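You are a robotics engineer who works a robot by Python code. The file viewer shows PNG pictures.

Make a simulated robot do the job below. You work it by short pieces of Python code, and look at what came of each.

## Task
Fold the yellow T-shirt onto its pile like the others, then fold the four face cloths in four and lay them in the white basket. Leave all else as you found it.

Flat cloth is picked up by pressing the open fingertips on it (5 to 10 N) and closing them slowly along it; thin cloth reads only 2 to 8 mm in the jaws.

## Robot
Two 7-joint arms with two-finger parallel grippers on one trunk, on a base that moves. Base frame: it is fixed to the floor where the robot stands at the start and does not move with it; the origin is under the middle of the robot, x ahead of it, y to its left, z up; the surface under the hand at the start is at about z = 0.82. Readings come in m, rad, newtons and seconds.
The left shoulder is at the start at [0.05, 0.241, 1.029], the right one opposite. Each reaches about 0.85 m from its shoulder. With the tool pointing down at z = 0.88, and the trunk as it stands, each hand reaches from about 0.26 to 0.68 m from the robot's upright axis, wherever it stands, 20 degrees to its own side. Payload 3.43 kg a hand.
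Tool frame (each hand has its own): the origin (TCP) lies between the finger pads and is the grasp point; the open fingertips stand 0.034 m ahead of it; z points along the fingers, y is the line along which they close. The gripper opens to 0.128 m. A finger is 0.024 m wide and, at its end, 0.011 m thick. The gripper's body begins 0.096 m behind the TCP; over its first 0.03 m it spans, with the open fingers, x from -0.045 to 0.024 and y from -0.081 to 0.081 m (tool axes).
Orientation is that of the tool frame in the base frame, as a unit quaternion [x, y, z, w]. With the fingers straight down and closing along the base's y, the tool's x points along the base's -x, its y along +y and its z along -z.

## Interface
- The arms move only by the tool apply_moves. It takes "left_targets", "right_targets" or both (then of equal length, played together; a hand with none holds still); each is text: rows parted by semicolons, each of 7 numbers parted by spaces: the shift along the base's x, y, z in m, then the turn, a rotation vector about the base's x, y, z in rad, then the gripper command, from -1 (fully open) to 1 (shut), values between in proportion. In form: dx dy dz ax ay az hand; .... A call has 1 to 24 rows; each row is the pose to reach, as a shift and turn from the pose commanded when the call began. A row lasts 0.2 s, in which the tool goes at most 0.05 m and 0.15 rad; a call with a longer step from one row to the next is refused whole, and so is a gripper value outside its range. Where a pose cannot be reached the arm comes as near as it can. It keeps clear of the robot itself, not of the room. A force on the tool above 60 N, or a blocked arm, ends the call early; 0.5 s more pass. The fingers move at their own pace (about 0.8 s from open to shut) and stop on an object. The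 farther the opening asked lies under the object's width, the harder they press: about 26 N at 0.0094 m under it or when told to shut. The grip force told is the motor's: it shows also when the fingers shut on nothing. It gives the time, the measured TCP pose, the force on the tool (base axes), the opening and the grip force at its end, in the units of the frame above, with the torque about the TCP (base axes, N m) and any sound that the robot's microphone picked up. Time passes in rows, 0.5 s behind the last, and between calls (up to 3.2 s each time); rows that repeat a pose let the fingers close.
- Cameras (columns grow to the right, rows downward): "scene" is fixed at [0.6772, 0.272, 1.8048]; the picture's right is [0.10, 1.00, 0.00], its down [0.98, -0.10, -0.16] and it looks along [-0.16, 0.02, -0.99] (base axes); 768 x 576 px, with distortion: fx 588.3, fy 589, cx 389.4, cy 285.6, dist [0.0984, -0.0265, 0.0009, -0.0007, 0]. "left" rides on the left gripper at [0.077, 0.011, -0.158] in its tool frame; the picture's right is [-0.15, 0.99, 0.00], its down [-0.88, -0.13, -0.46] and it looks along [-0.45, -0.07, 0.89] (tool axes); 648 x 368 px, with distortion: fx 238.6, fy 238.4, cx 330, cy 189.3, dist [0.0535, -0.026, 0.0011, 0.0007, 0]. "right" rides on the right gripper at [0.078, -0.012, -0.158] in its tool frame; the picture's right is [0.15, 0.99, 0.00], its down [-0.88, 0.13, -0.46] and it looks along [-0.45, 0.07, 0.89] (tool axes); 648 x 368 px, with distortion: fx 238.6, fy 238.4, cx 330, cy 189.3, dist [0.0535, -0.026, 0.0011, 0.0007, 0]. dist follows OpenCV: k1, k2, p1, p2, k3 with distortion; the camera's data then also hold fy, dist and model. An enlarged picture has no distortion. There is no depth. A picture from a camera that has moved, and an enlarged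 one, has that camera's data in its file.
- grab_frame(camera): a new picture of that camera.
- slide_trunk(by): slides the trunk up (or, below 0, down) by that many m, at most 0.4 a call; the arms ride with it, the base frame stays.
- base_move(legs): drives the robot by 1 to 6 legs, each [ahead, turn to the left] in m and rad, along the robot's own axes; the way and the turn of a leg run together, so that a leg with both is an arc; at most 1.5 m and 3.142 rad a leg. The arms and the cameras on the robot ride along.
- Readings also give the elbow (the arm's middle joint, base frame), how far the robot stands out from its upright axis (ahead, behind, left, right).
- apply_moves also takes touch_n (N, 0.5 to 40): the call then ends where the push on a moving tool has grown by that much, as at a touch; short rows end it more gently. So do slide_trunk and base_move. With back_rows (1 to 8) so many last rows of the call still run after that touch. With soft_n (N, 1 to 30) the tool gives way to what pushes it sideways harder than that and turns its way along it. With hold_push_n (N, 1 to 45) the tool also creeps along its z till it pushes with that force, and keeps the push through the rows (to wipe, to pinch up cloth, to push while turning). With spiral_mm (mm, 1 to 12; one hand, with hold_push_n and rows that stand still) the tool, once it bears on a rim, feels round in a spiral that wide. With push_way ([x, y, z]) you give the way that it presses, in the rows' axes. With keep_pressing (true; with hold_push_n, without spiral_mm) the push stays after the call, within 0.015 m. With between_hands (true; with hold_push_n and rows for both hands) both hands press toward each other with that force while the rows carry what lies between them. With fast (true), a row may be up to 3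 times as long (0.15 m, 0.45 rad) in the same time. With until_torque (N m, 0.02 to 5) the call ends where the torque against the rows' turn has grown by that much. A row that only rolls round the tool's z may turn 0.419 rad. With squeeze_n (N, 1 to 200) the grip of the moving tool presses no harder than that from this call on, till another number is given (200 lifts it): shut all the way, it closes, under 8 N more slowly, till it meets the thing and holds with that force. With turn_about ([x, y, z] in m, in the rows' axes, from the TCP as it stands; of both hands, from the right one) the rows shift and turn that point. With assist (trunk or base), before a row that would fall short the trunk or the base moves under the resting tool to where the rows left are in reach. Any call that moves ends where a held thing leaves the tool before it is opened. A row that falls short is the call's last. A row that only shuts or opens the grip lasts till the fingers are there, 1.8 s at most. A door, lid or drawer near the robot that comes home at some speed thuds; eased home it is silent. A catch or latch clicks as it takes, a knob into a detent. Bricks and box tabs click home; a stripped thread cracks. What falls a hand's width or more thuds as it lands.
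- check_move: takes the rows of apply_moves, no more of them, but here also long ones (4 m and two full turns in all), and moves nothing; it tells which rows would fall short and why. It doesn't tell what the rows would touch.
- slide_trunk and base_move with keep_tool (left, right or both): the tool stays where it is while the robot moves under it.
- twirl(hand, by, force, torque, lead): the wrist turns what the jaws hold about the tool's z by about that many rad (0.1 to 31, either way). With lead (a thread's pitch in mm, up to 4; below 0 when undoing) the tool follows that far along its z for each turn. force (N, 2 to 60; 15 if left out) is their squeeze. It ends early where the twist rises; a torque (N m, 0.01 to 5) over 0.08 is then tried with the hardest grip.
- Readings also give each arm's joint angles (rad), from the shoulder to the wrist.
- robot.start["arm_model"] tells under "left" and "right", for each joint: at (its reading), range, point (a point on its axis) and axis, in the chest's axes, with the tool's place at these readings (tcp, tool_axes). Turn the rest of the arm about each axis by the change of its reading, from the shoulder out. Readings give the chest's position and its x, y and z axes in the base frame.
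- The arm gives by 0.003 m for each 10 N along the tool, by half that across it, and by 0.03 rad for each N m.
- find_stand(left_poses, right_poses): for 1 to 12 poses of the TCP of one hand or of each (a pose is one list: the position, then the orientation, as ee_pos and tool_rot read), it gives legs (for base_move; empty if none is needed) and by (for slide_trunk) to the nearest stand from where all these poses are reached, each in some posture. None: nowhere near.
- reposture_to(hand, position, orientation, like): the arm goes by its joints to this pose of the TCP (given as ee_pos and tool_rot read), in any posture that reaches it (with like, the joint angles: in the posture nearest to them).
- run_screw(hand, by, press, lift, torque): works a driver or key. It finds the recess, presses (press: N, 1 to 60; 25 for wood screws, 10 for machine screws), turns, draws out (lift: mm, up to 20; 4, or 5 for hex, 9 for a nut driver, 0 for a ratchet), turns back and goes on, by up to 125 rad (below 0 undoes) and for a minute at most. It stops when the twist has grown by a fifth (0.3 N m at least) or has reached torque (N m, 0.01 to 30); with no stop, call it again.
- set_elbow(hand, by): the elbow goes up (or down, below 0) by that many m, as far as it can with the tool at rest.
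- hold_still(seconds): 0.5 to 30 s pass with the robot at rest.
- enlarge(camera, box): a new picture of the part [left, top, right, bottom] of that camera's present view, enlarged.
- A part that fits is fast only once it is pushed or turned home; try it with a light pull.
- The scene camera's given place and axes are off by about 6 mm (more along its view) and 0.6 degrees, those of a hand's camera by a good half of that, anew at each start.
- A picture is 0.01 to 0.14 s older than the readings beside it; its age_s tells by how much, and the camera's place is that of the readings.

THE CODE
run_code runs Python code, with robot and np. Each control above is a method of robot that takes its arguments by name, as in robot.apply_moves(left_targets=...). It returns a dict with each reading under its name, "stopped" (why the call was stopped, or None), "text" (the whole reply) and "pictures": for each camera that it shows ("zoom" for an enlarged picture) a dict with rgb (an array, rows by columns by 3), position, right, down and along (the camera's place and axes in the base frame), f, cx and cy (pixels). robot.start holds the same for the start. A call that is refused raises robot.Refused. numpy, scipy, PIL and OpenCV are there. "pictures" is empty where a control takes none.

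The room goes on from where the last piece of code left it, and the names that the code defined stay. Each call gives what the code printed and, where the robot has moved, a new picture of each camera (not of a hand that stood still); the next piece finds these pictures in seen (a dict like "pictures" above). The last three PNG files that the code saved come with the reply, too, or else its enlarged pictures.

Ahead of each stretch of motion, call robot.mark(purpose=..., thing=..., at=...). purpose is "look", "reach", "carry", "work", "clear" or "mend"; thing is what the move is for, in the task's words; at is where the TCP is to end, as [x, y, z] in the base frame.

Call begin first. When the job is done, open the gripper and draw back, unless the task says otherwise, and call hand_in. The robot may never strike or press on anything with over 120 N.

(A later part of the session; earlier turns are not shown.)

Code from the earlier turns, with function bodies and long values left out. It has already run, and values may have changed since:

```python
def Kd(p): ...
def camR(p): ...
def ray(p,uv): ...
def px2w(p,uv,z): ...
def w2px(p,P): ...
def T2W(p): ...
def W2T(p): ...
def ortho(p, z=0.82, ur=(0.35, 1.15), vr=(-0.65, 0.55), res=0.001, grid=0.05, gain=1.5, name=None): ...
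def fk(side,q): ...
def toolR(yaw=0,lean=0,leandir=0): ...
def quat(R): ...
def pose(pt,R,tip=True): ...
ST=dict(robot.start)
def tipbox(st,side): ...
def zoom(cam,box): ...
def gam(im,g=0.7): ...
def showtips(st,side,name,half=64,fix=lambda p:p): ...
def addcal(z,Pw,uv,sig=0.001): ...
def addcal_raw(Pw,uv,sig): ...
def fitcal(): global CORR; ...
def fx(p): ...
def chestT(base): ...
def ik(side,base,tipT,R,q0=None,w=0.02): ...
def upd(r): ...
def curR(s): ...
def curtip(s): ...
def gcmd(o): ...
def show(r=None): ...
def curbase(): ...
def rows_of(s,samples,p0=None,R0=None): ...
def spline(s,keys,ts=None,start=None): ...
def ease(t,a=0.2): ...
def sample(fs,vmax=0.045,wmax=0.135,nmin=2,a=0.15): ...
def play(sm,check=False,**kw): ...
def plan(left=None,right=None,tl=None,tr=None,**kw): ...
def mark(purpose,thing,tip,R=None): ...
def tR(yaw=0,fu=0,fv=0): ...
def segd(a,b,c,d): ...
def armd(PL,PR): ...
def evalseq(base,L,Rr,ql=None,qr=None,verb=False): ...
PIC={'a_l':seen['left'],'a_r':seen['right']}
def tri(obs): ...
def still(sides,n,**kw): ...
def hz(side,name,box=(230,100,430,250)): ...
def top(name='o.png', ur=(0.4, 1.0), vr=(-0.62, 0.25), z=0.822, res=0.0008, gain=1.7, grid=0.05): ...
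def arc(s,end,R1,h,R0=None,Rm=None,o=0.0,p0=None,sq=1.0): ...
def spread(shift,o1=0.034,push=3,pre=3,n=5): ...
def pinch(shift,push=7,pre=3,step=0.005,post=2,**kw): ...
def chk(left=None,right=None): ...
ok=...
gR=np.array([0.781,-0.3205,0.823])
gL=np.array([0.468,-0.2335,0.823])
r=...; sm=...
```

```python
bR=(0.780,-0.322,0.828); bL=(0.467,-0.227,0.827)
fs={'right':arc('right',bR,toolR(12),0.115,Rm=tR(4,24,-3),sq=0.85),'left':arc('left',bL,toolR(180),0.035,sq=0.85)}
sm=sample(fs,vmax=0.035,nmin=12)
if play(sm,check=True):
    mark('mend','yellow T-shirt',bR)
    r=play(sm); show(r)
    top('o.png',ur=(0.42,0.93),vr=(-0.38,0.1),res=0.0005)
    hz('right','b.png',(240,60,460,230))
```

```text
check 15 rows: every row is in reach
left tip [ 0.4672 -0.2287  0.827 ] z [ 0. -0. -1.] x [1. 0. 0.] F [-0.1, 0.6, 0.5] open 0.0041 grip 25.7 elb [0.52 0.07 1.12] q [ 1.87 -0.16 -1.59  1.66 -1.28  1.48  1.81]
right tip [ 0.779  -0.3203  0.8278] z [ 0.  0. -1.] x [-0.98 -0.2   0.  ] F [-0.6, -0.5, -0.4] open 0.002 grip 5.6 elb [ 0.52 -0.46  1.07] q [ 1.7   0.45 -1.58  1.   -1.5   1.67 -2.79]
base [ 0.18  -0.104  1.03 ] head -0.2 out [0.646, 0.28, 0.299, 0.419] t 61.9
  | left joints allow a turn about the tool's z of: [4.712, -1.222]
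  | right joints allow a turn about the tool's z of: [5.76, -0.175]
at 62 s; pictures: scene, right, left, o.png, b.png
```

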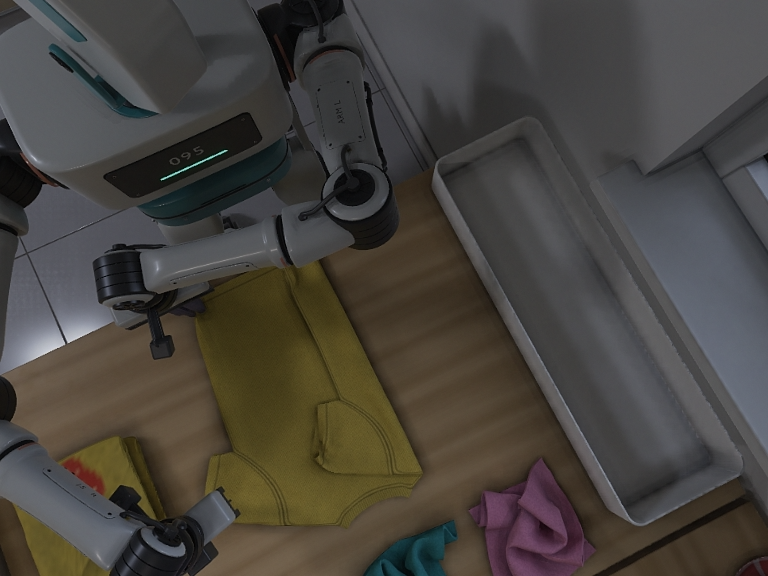

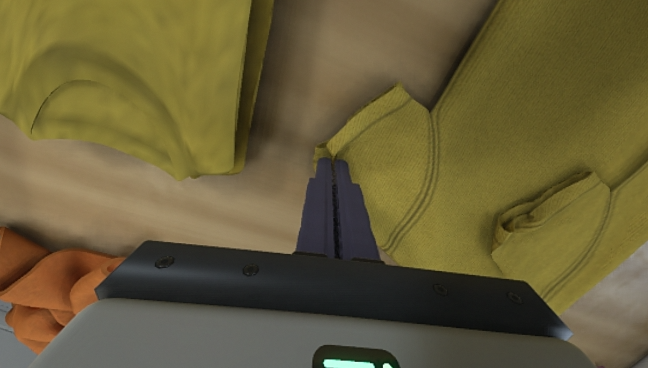

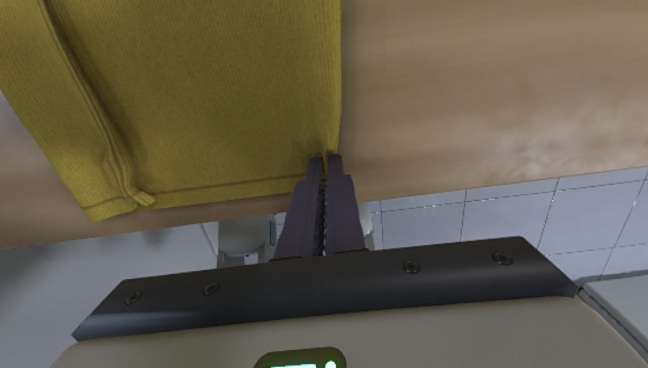

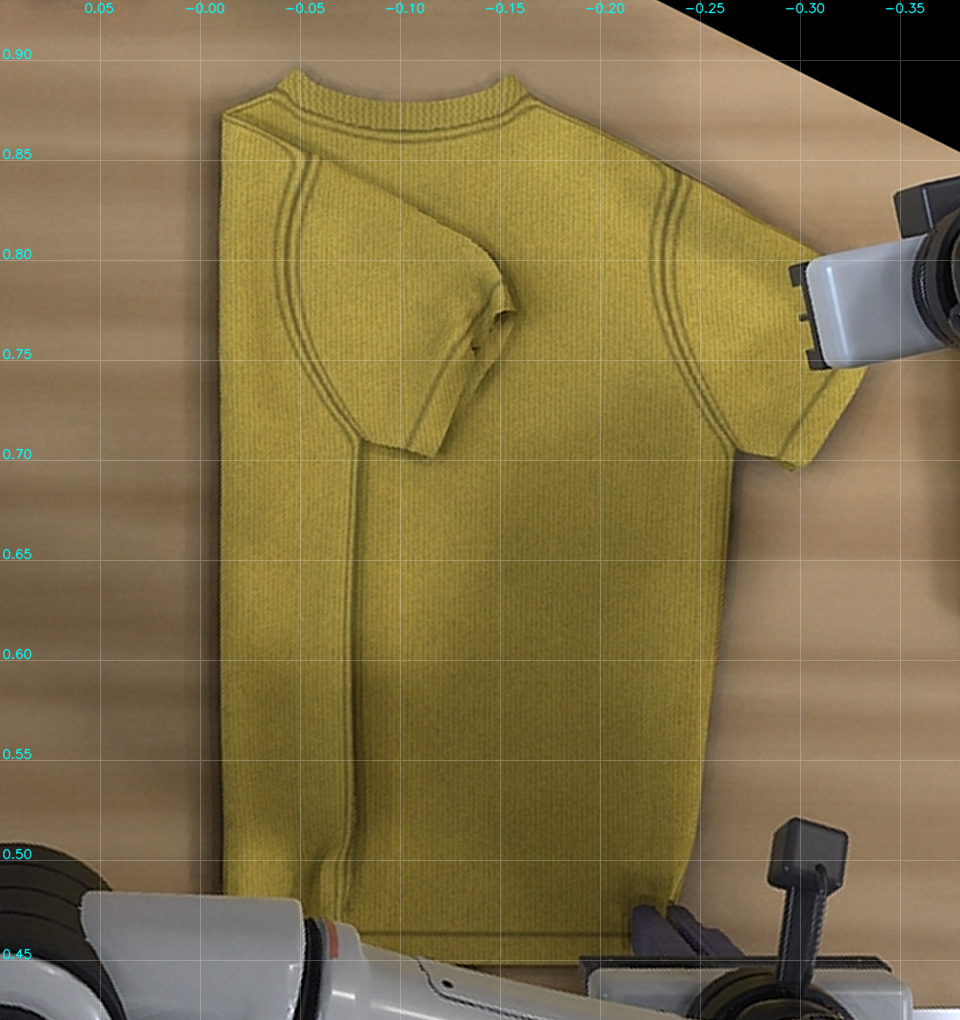

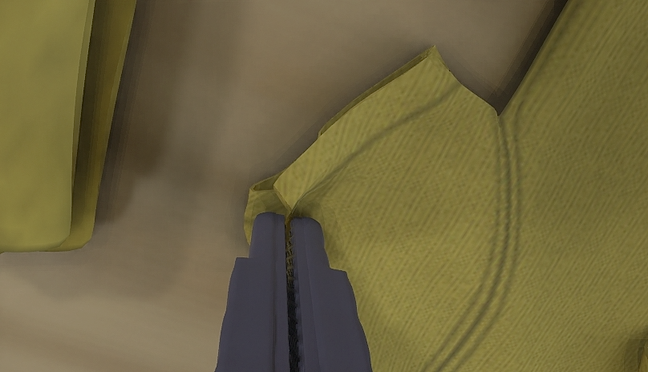

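```python
p=curtip('right')
sm=plan(right=[(p+[0,0,0.0],toolR(12),0.036),(p+[0,0,0.008],toolR(12),0.036),((0.785,-0.315,0.852),toolR(12),0.036)],tr=[0.3,0.6,1],nmin=6)
r=play(sm); show(r)
ortho(zoom('right',(200,40,460,260)),z=0.823,ur=(0.68,0.88),vr=(-0.4,-0.2),res=0.0003,gain=1.2,name='o3.png',grid=0.02)
top('o.png',ur=(0.68,0.88),vr=(-0.4,-0.2),res=0.0003,grid=0.02)
```

```text
left tip [ 0.4671 -0.2286  0.827 ] z [ 0. -0. -1.] x [1. 0. 0.] F [-0.6, -1.1, -0.9] open 0.0041 grip 26.3 elb [0.52 0.07 1.12] q [ 1.87 -0.16 -1.59  1.66 -1.28  1.48  1.81]
right tip [ 0.7853 -0.3167  0.8547] z [ 0. -0. -1.] x [-0.98 -0.21 -0.  ] F [-0.1, -0.2, -0.4] open 0.0361 grip 0.0 elb [ 0.52 -0.45  1.08] q [ 1.74  0.4  -1.57  0.93 -1.48  1.72 -2.82]
base [ 0.18  -0.104  1.03 ] head -0.2 out [0.652, 0.28, 0.299, 0.405] t 63.5
  | right joints allow a turn about the tool's z of: [5.76, -0.175]
at 64 s; pictures: scene, right, o3.png, o.png
```

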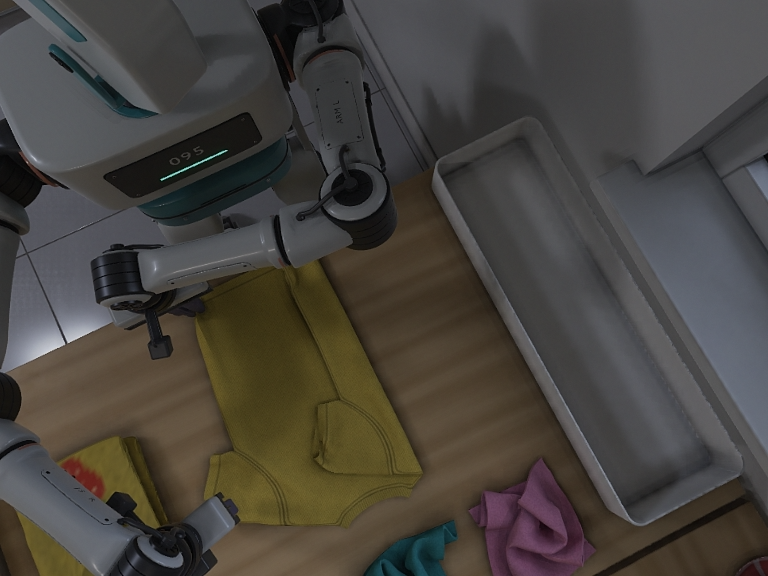

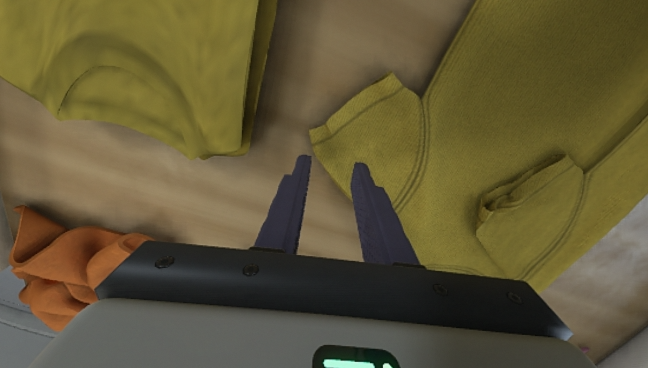

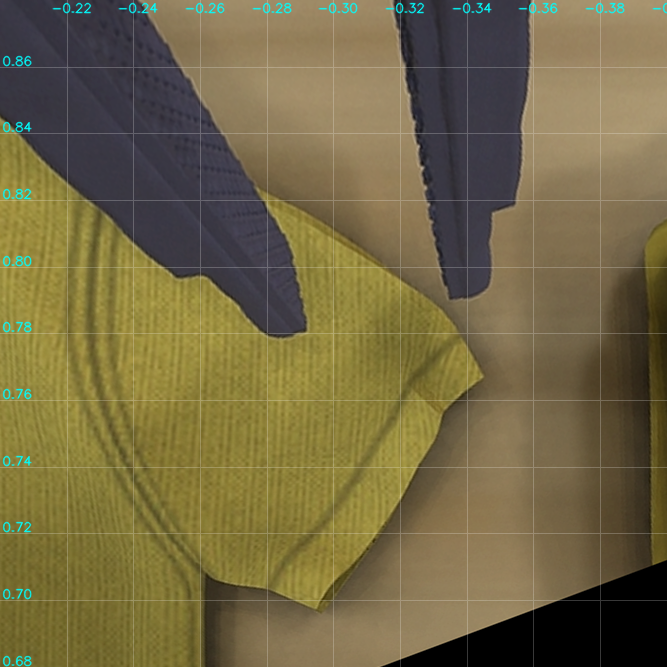

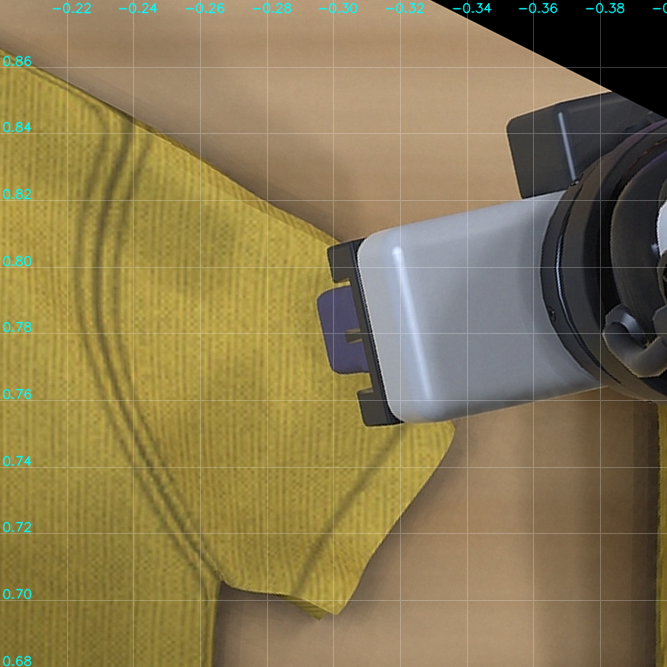

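```python
gR=np.array([0.774,-0.3065,0.8235]); RR=toolR(16)
sm=plan(right=[(gR+[0,0,0.02],RR,0.04),(gR,RR,0.04)],vmax=0.012,nmin=3)
mark('mend','yellow T-shirt',gR)
r=play(sm)
r=pinch({'right':[-0.0045,0.016,0]},pre=4,push=9); show(r)
hz('right','b.png',(240,60,460,230))
```

```text
left tip [ 0.4668 -0.2287  0.8272] z [ 0. -0. -1.] x [1. 0. 0.] F [0.4, 0.4, 0.1] open 0.0041 grip 26.2 elb [0.52 0.07 1.12] q [ 1.87 -0.16 -1.59  1.66 -1.28  1.48  1.81]
right tip [ 0.7688 -0.2917  0.8232] z [ 0.01 -0.   -1.  ] x [-0.96 -0.28 -0.01] F [2.2, -1.5, 9.4] open 0.0041 grip 7.7 elb [ 0.51 -0.46  1.06] q [ 1.69  0.43 -1.57  1.08 -1.5   1.66 -2.78]
base [ 0.181 -0.104  1.03 ] head -0.2 out [0.635, 0.28, 0.299, 0.414] t 67.6
  | left_mean force: [-0.02, 0.39, -0.15]
  | right_mean force: [1.79, -2.06, 9.55]
  | right joints allow a turn about the tool's z of: [5.76, -0.175]
at 68 s; pictures: scene, right, b.png
```

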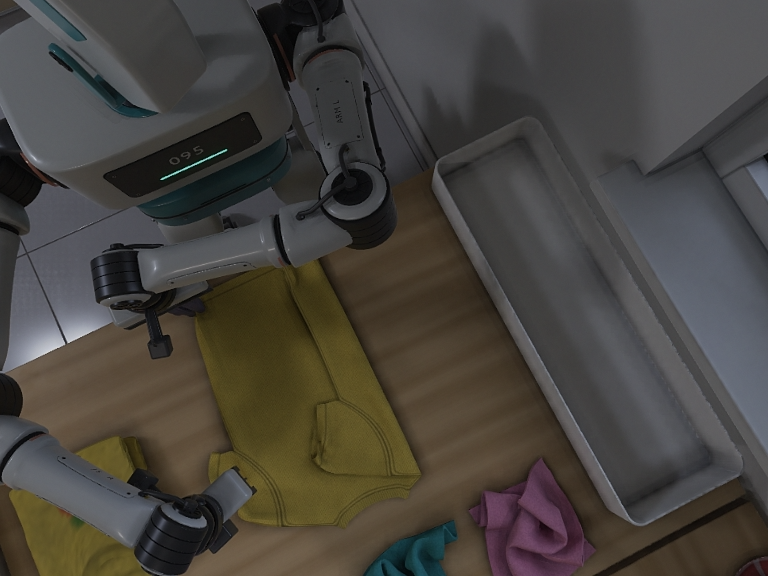

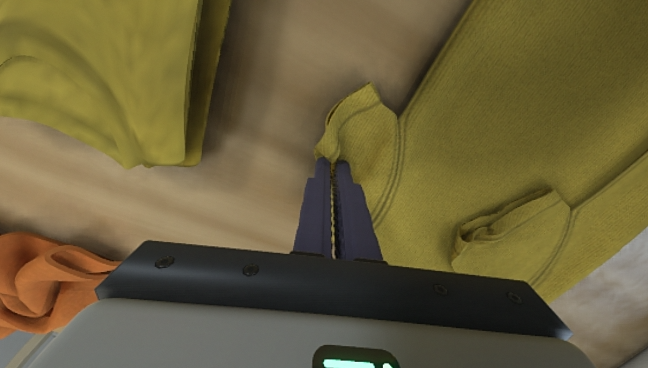

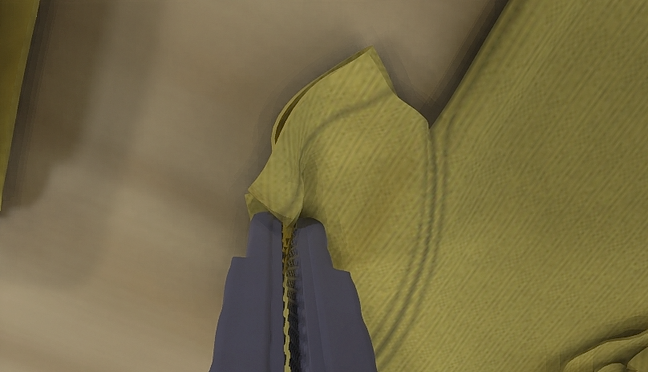

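```python
eR=(0.783,-0.094,0.851); eL=(0.467,-0.158,0.838)
fs={'right':arc('right',eR,tR(-6,33,-22),0.075,Rm=tR(5,22,-5),sq=0.85),'left':arc('left',eL,tR(180,0,-35),0.02,sq=0.85)}
sm=sample(fs,vmax=0.025,nmin=14)
if play(sm,check=True):
    mark('work','yellow T-shirt',eR)
    r=play(sm); show(r)
    top('o.png',ur=(0.42,0.93),vr=(-0.38,0.1),res=0.0005)
    hz('left','a.png',(230,90,450,250)); hz('right','b.png',(220,70,440,240))
```

```text
check 15 rows: every row is in reach
left tip [ 0.4675 -0.1564  0.8405] z [-0.   -0.57 -0.82] x [ 1.  0. -0.] F [2.2, 0.7, 0.3] open 0.004 grip 26.1 elb [0.49 0.3  1.05] q [ 1.64  0.61 -1.51  2.34 -1.57  1.    1.76]
right tip [ 0.7828 -0.0919  0.8452] z [ 0.51 -0.31 -0.8 ] x [-0.84  0.01 -0.54] F [-0.9, -0.5, 0.4] open 0.0043 grip 7.0 elb [ 0.53 -0.28  1.09] q [ 1.78 -0.14 -1.76  1.14 -1.92  1.61 -1.78]
base [ 0.181 -0.102  1.029] head -0.2 out [0.614, 0.28, 0.46, 0.298] t 71.1
  | left joints allow a turn about the tool's z of: [4.712, -1.222]
  | right joints allow a turn about the tool's z of: [5.061, -1.222]
at 72 s; pictures: scene, right, left, o.png, a.png, b.png
```

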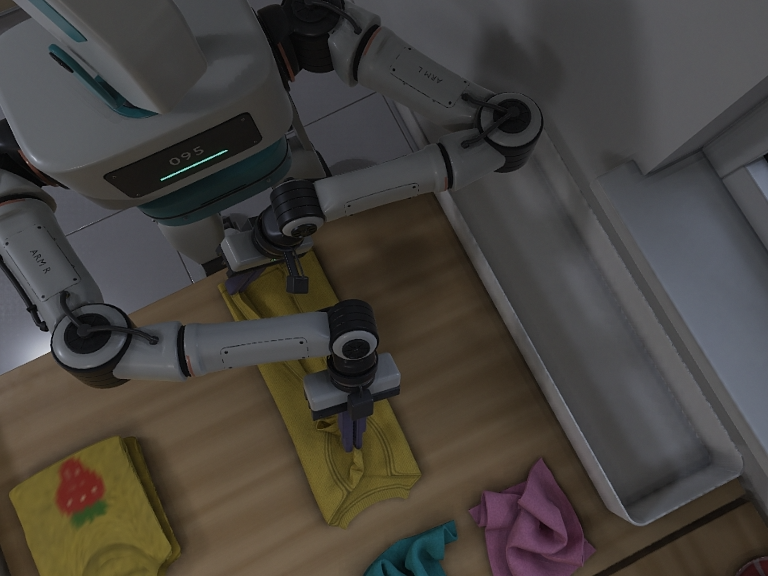

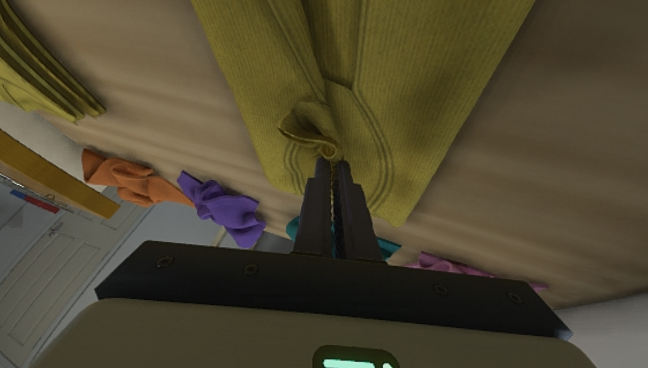

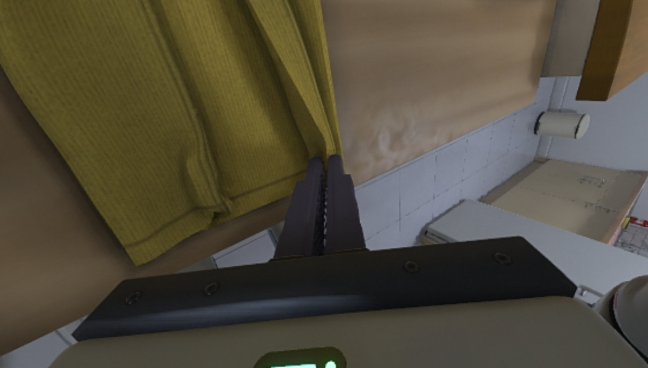

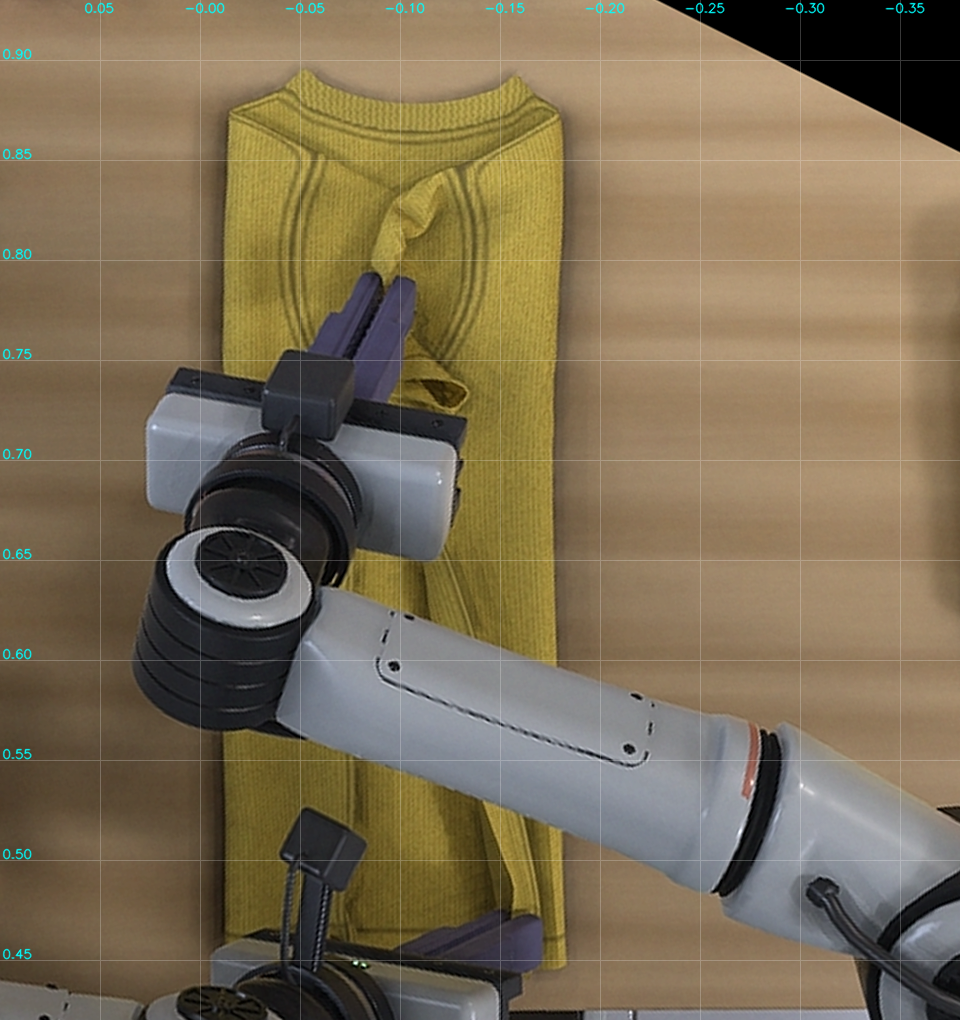

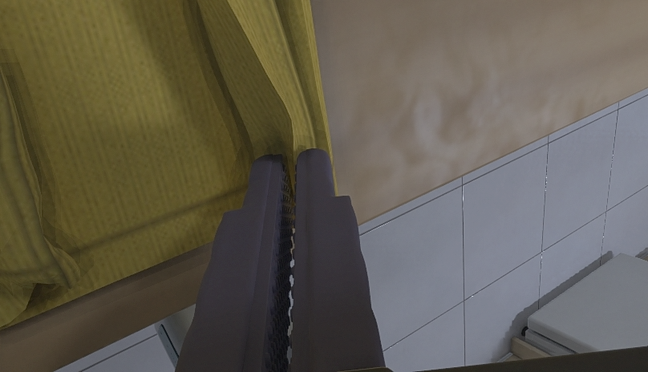

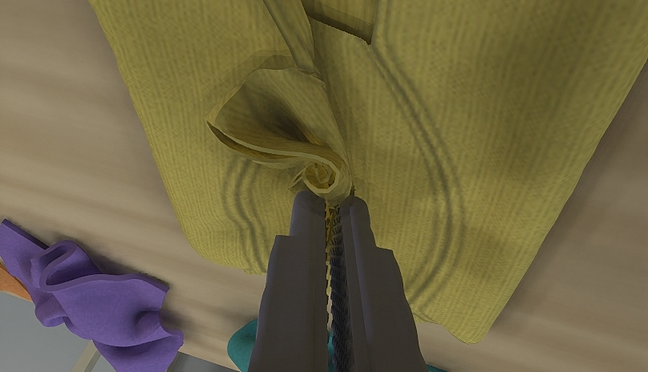

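```python
l=curtip('left'); rr=curtip('right')
sm=plan(right=[(rr+[0,0.002,0.002],tR(-5,33,-15),0.024),(rr+[0,0.004,0.0],tR(-4,33,-9),0.024),(rr+[0,0.065,-0.004],tR(-2,33,0),0.024),(rr+[-0.02,0.075,0.05],tR(0,30,3),0.024)],
        left=[(l+[0,0.002,0.0],tR(180,0,-26),0.02),(l+[0,0.004,-0.004],tR(180,0,-17),0.02),(l+[0,0.05,-0.006],tR(180,0,-10),0.02),(l+[0.0,0.07,0.04],tR(180,0,-5),0.02)],
        tl=[0.1,0.35,0.75,1],tr=[0.1,0.35,0.75,1],nmin=13,a=0.05)
if play(sm,check=True):
    mark('clear','yellow T-shirt',rr+[-0.02,0.075,0.05])
    r=play(sm); show(r)
    top('o.png',ur=(0.42,0.93),vr=(-0.38,0.1),res=0.0005)
    hz('left','a.png',(200,60,450,250)); hz('right','b.png',(160,70,420,260))
```

```text
check 13 rows: every row is in reach
left tip [ 0.4669 -0.0861  0.878 ] z [ 0.   -0.09 -1.  ] x [ 1. -0.  0.] F [0.1, 0.1, -0.1] open 0.0198 grip 0.1 elb [0.51 0.24 1.14] q [ 1.94  0.39 -1.48  2.13 -1.18  1.49  1.76]
right tip [ 0.764  -0.0149  0.8979] z [ 0.5   0.04 -0.87] x [-0.87  0.01 -0.5 ] F [0.3, -0.5, 0.7] open 0.0243 grip 0.0 elb [ 0.53 -0.31  1.1 ] q [ 1.82 -0.05 -1.57  1.23 -1.82  1.46 -1.84]
base [ 0.181 -0.102  1.028] head -0.2 out [0.594, 0.28, 0.396, 0.294] t 78.6
  | left joints allow a turn about the tool's z of: [4.887, -2.269]
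  | right joints allow a turn about the tool's z of: [5.236, -1.047]
at 79 s; pictures: scene, right, left, o.png, a.png, b.png
```

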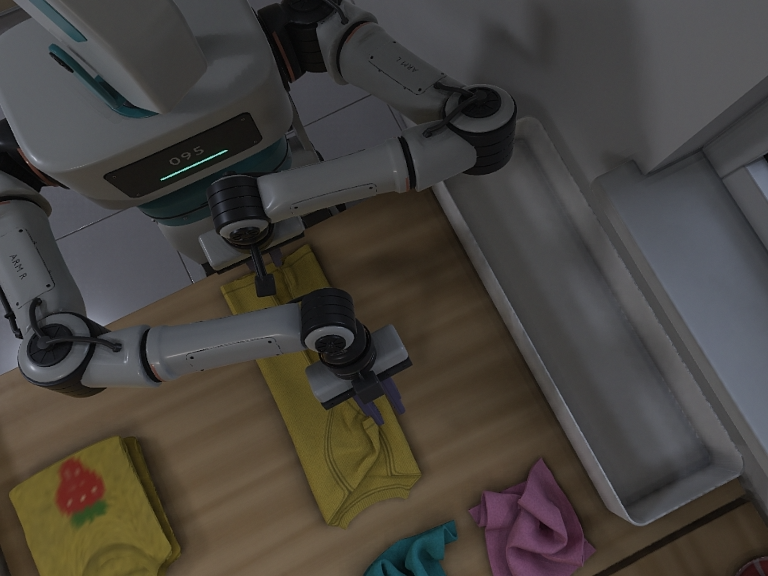

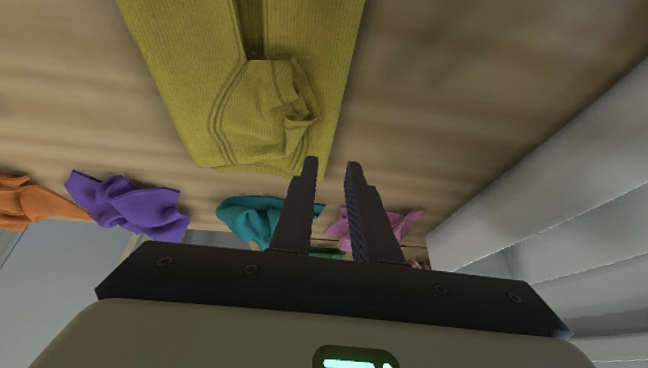

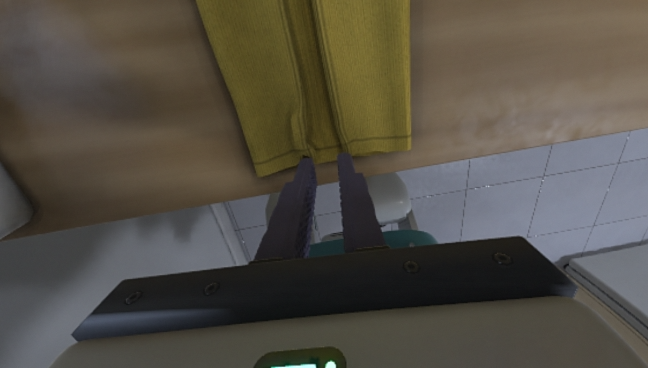

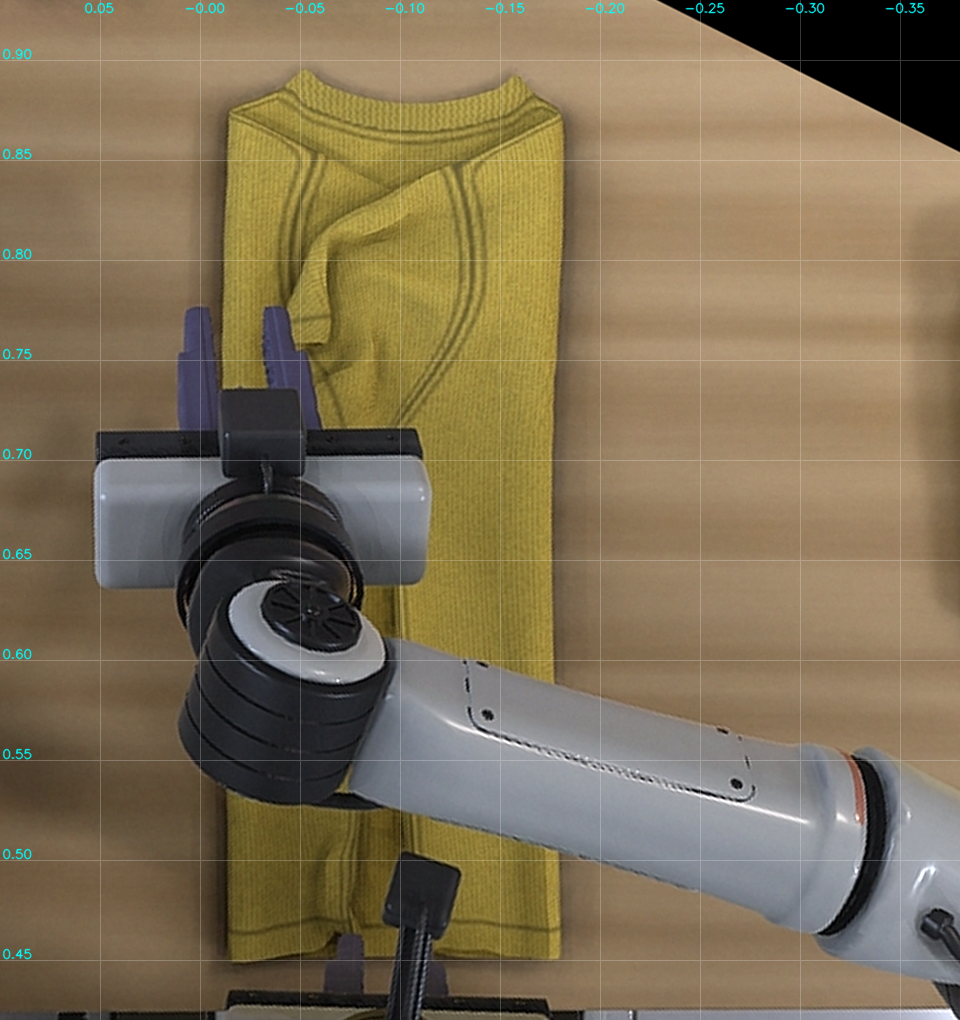

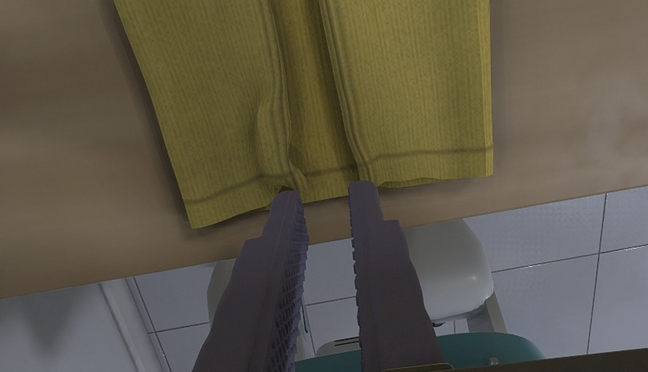

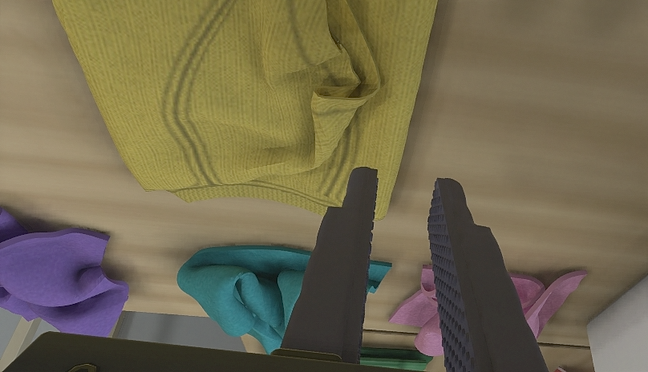

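```python
sp=15
gL=np.array([0.474,-0.030,0.827]); gR=np.array([0.474,-0.163,0.827]); RL=tR(90,0,-sp); RR=tR(-90,0,sp)
sm=plan(left=[((0.47,-0.02,0.885),tR(140,0,-8),0.036),(gL+[0,0,0.03],RL,0.036)],
        right=[((0.68,-0.16,0.91),tR(-25,18,5),0.03),((0.54,-0.19,0.885),tR(-70,5,12),0.036),(gR+[0,0,0.03],RR,0.036)],tl=[0.45,1],tr=[0.35,0.75,1])
n=len(sm['left']); ii=np.round(np.linspace(1,n-1,8)).astype(int)
def both(u,z,fu,o=0): return ((u,-0.030,z),tR(90,fu,-sp),o),((u,-0.163,z),tR(-90,fu,sp),o)
seq=[both(0.474,0.827,0),both(0.485,0.92,0),both(0.485,1.0,0),both(0.565,0.99,-5),both(0.67,0.93,-12),both(0.738,0.85,-15),both(0.79,0.845,0)]
chk([sm['left'][i] for i in ii]+[a for a,b in seq],[sm['right'][i] for i in ii]+[b for a,b in seq])
print(evalseq(curbase(),[a for a,b in seq],[b for a,b in seq],ST['left_joint angles'],ST['right_joint angles'],True))
```

```text
every row is in reach
[0.    0.    0.151 0.339 2.366 2.343] [ 1.68  0.77 -1.44  2.37 -1.38  1.4   0.05] [ 1.85  0.72 -1.61  2.34 -1.33  1.27  0.04]
[0.    0.    0.151 0.329 2.205 2.184] [ 1.85  0.73 -1.29  2.21 -1.11  1.55 -0.  ] [ 2.    0.7  -1.45  2.18 -1.06  1.43 -0.04]
[0.    0.    0.151 0.314 2.025 2.006] [ 1.99  0.66 -1.2   2.02 -0.95  1.69 -0.02] [ 2.12  0.65 -1.35  2.01 -0.9   1.59 -0.07]
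[0.    0.    0.151 0.292 1.711 1.691] [ 1.9   0.58 -1.28  1.71 -1.03  1.76 -0.27] [ 2.02  0.56 -1.43  1.69 -0.96  1.67 -0.31]
[0.    0.    0.15  0.238 1.2   1.175] [ 1.78  0.39 -1.39  1.2  -1.15  1.81 -0.64] [ 1.85  0.36 -1.52  1.17 -1.05  1.74 -0.66]
[0.    0.    0.15  0.171 0.698 0.655] [ 1.67  0.17 -1.47  0.7  -1.24  1.8  -0.97] [ 1.71  0.13 -1.6   0.65 -1.13  1.76 -0.99]
[0.    0.    0.151 0.194 0.854 0.82 ] [ 1.67  0.25 -1.48  0.85 -1.36  1.57 -0.94] [ 1.72  0.21 -1.61  0.82 -1.24  1.52 -0.95]
errL 0.000 errR 0.000 dist 0.150 elbV 0.34 q4L 0.70 q4R 0.65
at 79 s; pictures: scene
```

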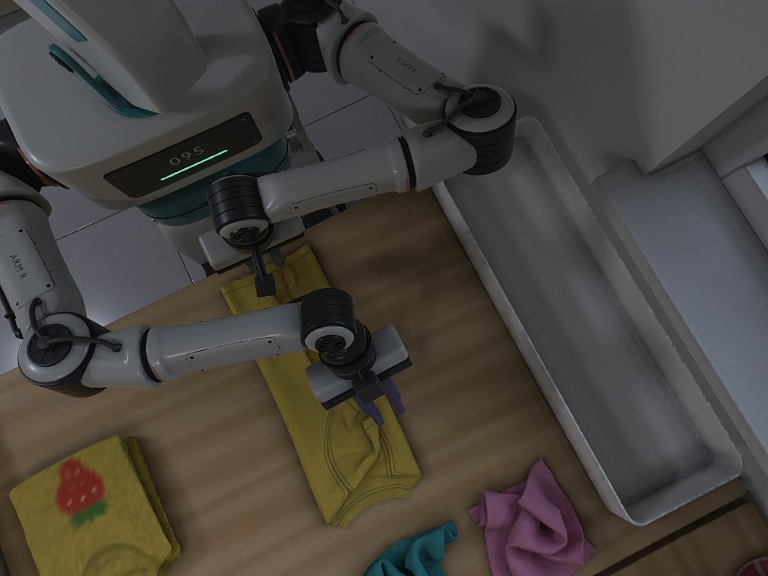

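```python
mark('reach','yellow T-shirt',gL)
r=play(sm); show(r)
top('o.png',ur=(0.42,0.93),vr=(-0.38,0.1),res=0.0005)
ortho(zoom('left',(200,40,460,260)),z=0.825,ur=(0.42,0.58),vr=(-0.12,0.04),res=0.0003,gain=1.2,name='o2.png',grid=0.02)
ortho(zoom('right',(200,40,460,260)),z=0.825,ur=(0.42,0.58),vr=(-0.24,-0.08),res=0.0003,gain=1.2,name='o3.png',grid=0.02)
```

```text
left tip [ 0.4758 -0.0313  0.859 ] z [ 0.01 -0.26 -0.97] x [-0.01 -0.97  0.26] F [-0.4, -0.9, 0.3] open 0.0359 grip 0.0 elb [0.48 0.33 1.05] q [ 1.64  0.74 -1.28  2.33 -1.32  1.52  0.06]
right tip [ 0.4722 -0.1686  0.8544] z [-0.    0.26 -0.96] x [0.   0.96 0.26] F [0.1, 1.1, 0.2] open 0.036 grip 0.0 elb [ 0.47 -0.54  1.07] q [ 1.73  0.72 -1.39  2.33 -1.3   1.43  0.06]
base [ 0.181 -0.102  1.028] head -0.2 out [0.359, 0.28, 0.501, 0.494] t 82.7
  | left joints allow a turn about the tool's z of: [3.142, -2.967]
  | right joints allow a turn about the tool's z of: [3.84, -3.142]
at 83 s; pictures: scene, right, left, o.png, o2.png, o3.png
```

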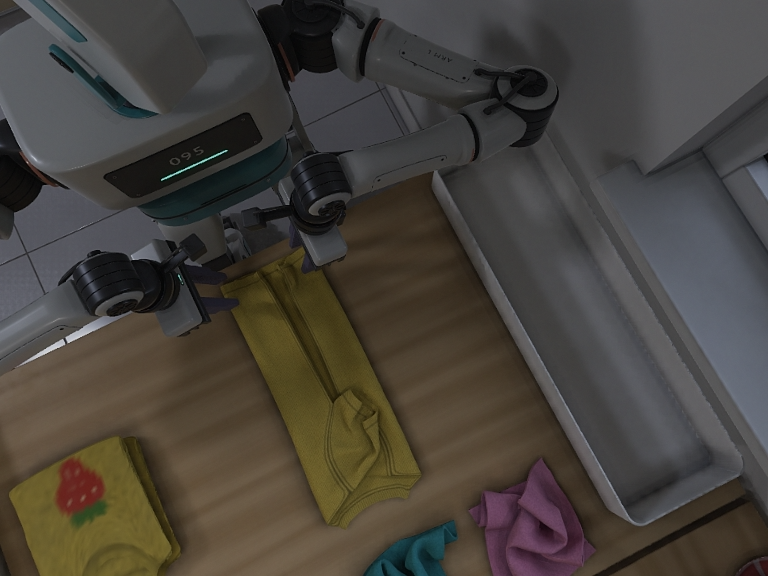

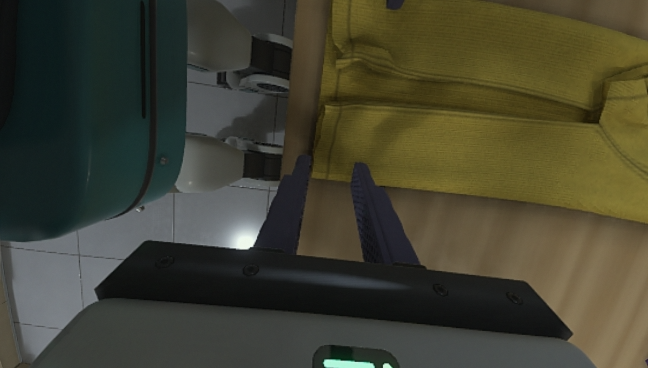

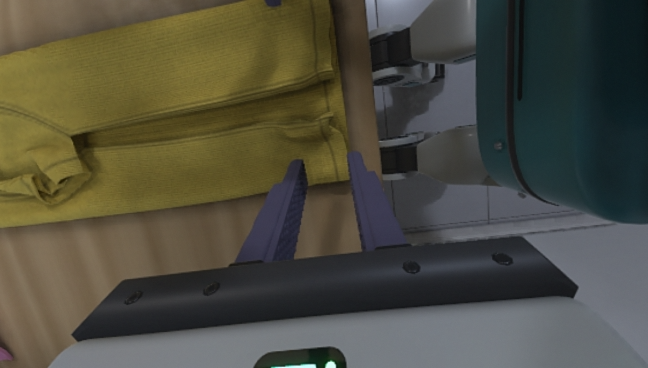

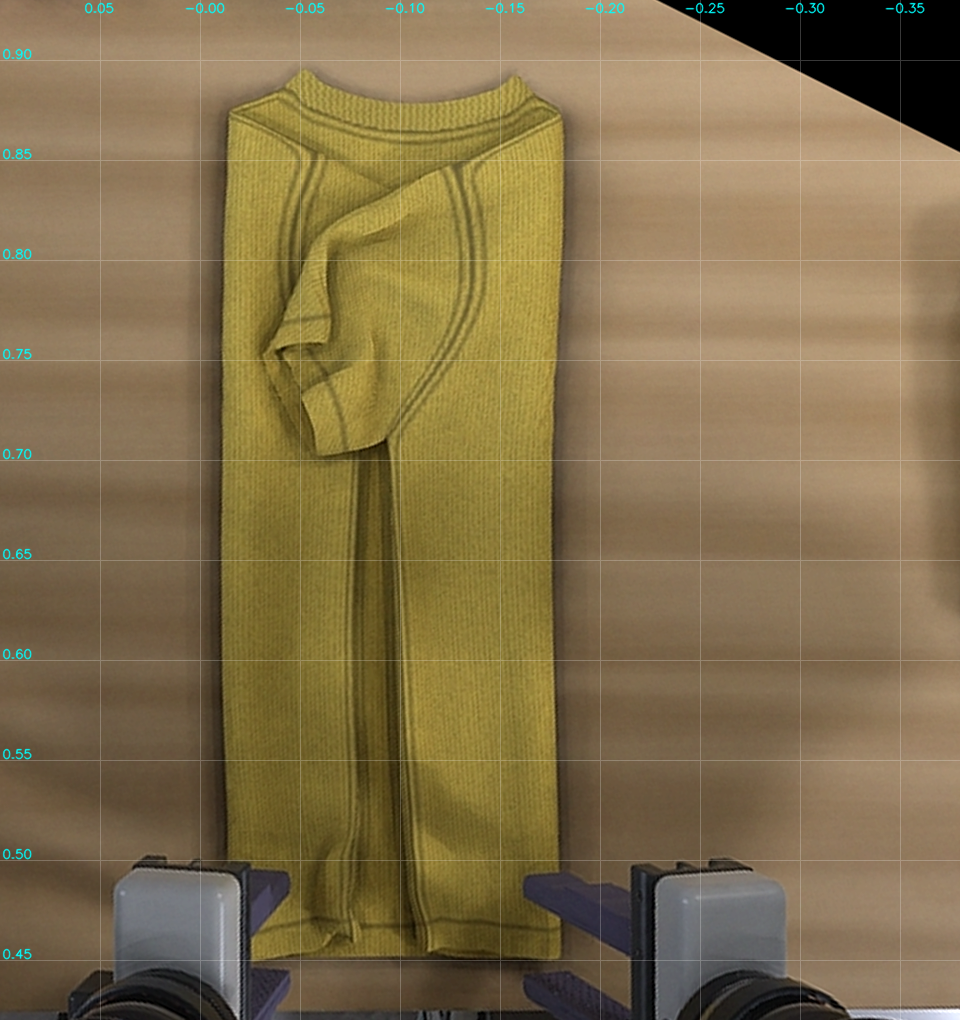

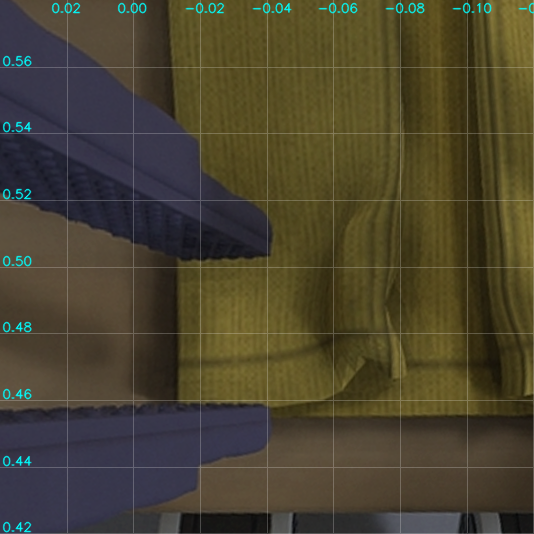

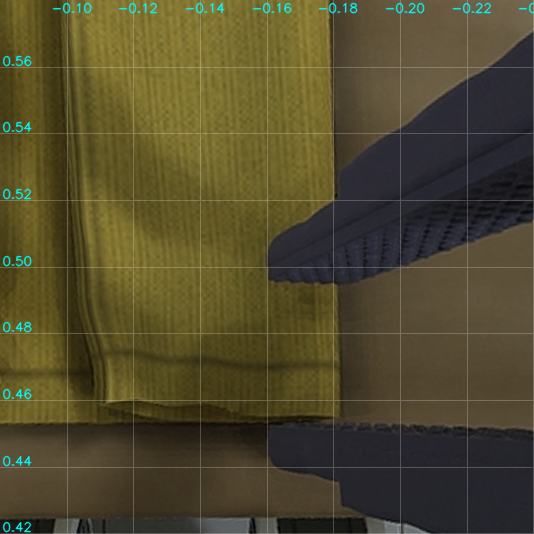

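```python
gL=np.array([0.481,-0.029,0.8275]); gR=np.array([0.481,-0.165,0.8275])
sm=plan(left=[(gL+[0,0,0.012],RL,0.036),(gL,RL,0.036)],right=[(gR+[0,0,0.012],RR,0.036),(gR,RR,0.036)],vmax=0.012,nmin=4)
r=play(sm); show(r)
mark('work','yellow T-shirt',gL+[0.014,0,0])
r=pinch({'left':[0.014,0,0],'right':[0.014,0,0]},pre=4,push=9,push_way=[0,0,-1]); show(r)
hz('left','a.png'); hz('right','b.png')
```

```text
left tip [ 0.4805 -0.0278  0.8269] z [ 0.   -0.26 -0.97] x [ 0.   -0.97  0.26] F [1.3, -0.2, 4.0] open 0.0359 grip 0.3 elb [0.47 0.34 1.03] q [ 1.56  0.76 -1.33  2.35 -1.42  1.48  0.03]
right tip [ 0.4804 -0.1628  0.8288] z [ 0.    0.26 -0.97] x [-0.01  0.97  0.26] F [0.8, -0.2, 0.8] open 0.0362 grip 0.0 elb [ 0.48 -0.53  1.06] q [ 1.68  0.71 -1.44  2.33 -1.39  1.4   0.05]
base [ 0.181 -0.102  1.029] head -0.2 out [0.364, 0.28, 0.506, 0.489] t 84.0
  | left joints allow a turn about the tool's z of: [2.967, -2.967]
  | right joints allow a turn about the tool's z of: [2.967, -2.967]
left tip [ 0.4926 -0.0284  0.826 ] z [-0.   -0.26 -0.97] x [-0.   -0.97  0.26] F [-2.0, -0.7, 8.7] open 0.0032 grip 10.1 elb [0.47 0.33 1.03] q [ 1.56  0.76 -1.33  2.3  -1.42  1.49 -0.01]
right tip [ 0.4924 -0.1623  0.827 ] z [ 0.    0.26 -0.97] x [-0.    0.97  0.26] F [-2.5, 0.4, 9.3] open 0.004 grip 6.7 elb [ 0.48 -0.53  1.06] q [ 1.66  0.7  -1.45  2.28 -1.4   1.4   0.01]
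base [ 0.179 -0.103  1.029] head -0.2 out [0.377, 0.28, 0.504, 0.487] t 86.9
  | left_mean force: [-2.14, -0.83, 9.24]
  | right_mean force: [-2.36, -0.61, 8.7]
  | left joints allow a turn about the tool's z of: [2.967, -2.967]
  | right joints allow a turn about the tool's z of: [2.967, -2.967]
at 87 s; pictures: scene, right, left, a.png, b.png
```

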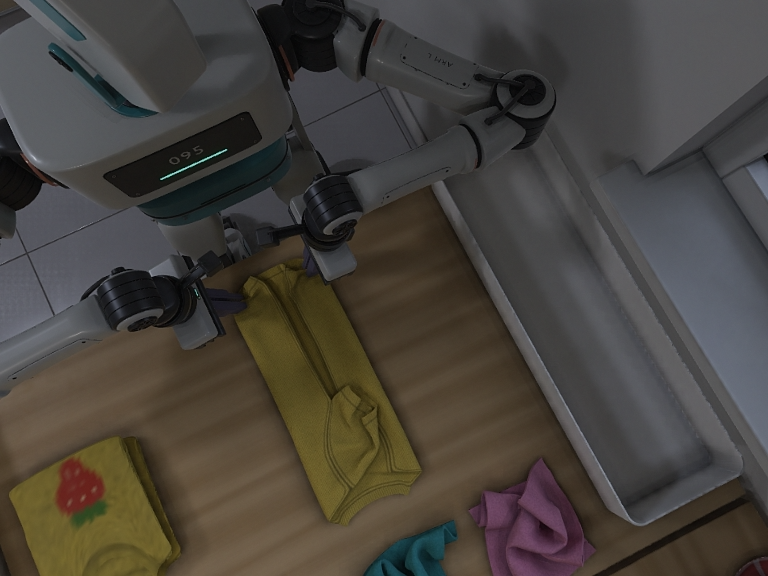

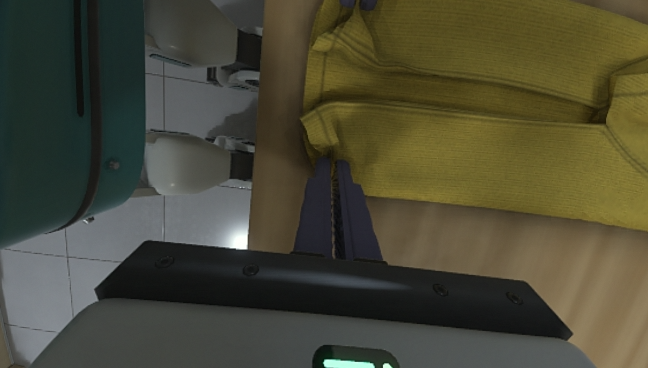

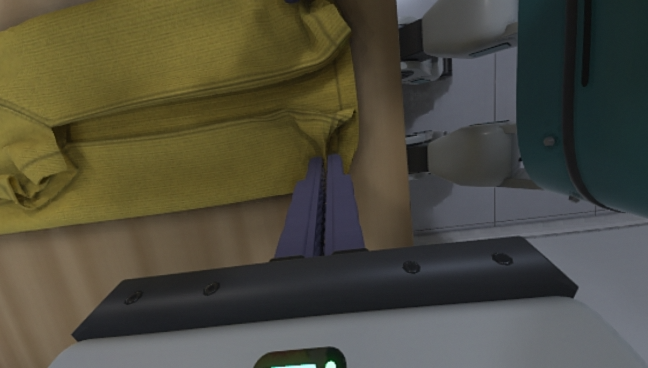

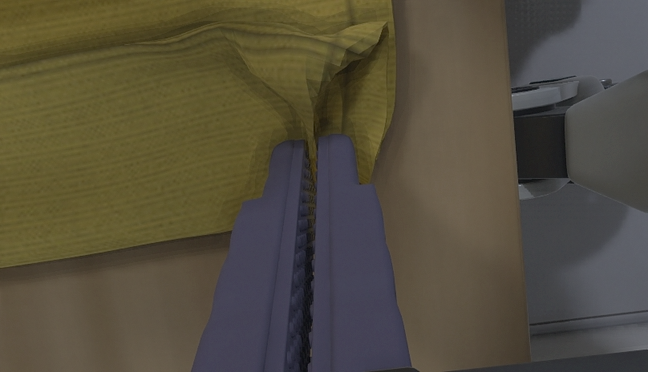

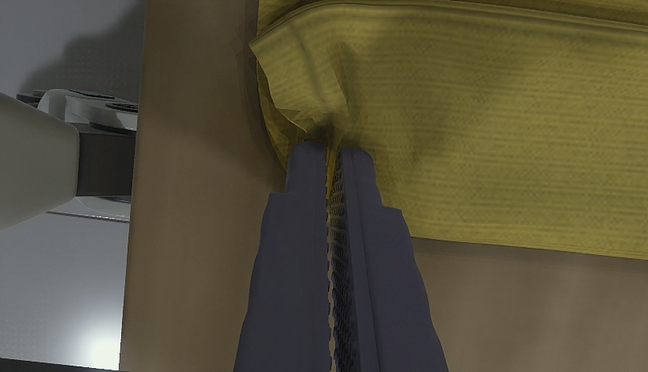

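```python
def both(u,z,fu,o=0,w=0.070,vc=-0.0955): return ((u,vc+w,z),tR(90,fu,-sp),o),((u,vc-w,z),tR(-90,fu,sp),o)
seq=[both(0.492,0.88,0,w=0.068),both(0.485,0.995,0)]
sm=plan(left=[a for a,b in seq],right=[b for a,b in seq],vmax=0.022)
if play(sm,check=True):
    mark('work','yellow T-shirt',seq[-1][0][0])
    r=play(sm); show(r)
    top('o.png',ur=(0.42,0.93),vr=(-0.38,0.1),res=0.0005)
```

```text
check 10 rows: every row is in reach
left tip [ 0.4865 -0.0255  0.9924] z [-0.   -0.26 -0.97] x [-0.   -0.97  0.26] F [-0.1, -0.9, 0.7] open 0.0028 grip 9.4 elb [0.48 0.31 1.11] q [ 1.87  0.65 -1.09  2.04 -1.01  1.76  0.02]
right tip [ 0.4843 -0.1645  0.9892] z [ 0.    0.25 -0.97] x [0.01 0.97 0.25] F [0.4, 0.1, 0.6] open 0.0036 grip 5.8 elb [ 0.47 -0.51  1.14] q [ 1.96  0.62 -1.2   2.03 -0.99  1.67  0.01]
base [ 0.181 -0.103  1.029] head -0.2 out [0.372, 0.28, 0.483, 0.473] t 89.4
  | left joints allow a turn about the tool's z of: [3.142, -3.665]
  | right joints allow a turn about the tool's z of: [3.665, -3.142]
at 89 s; pictures: scene, right, left, o.png
```

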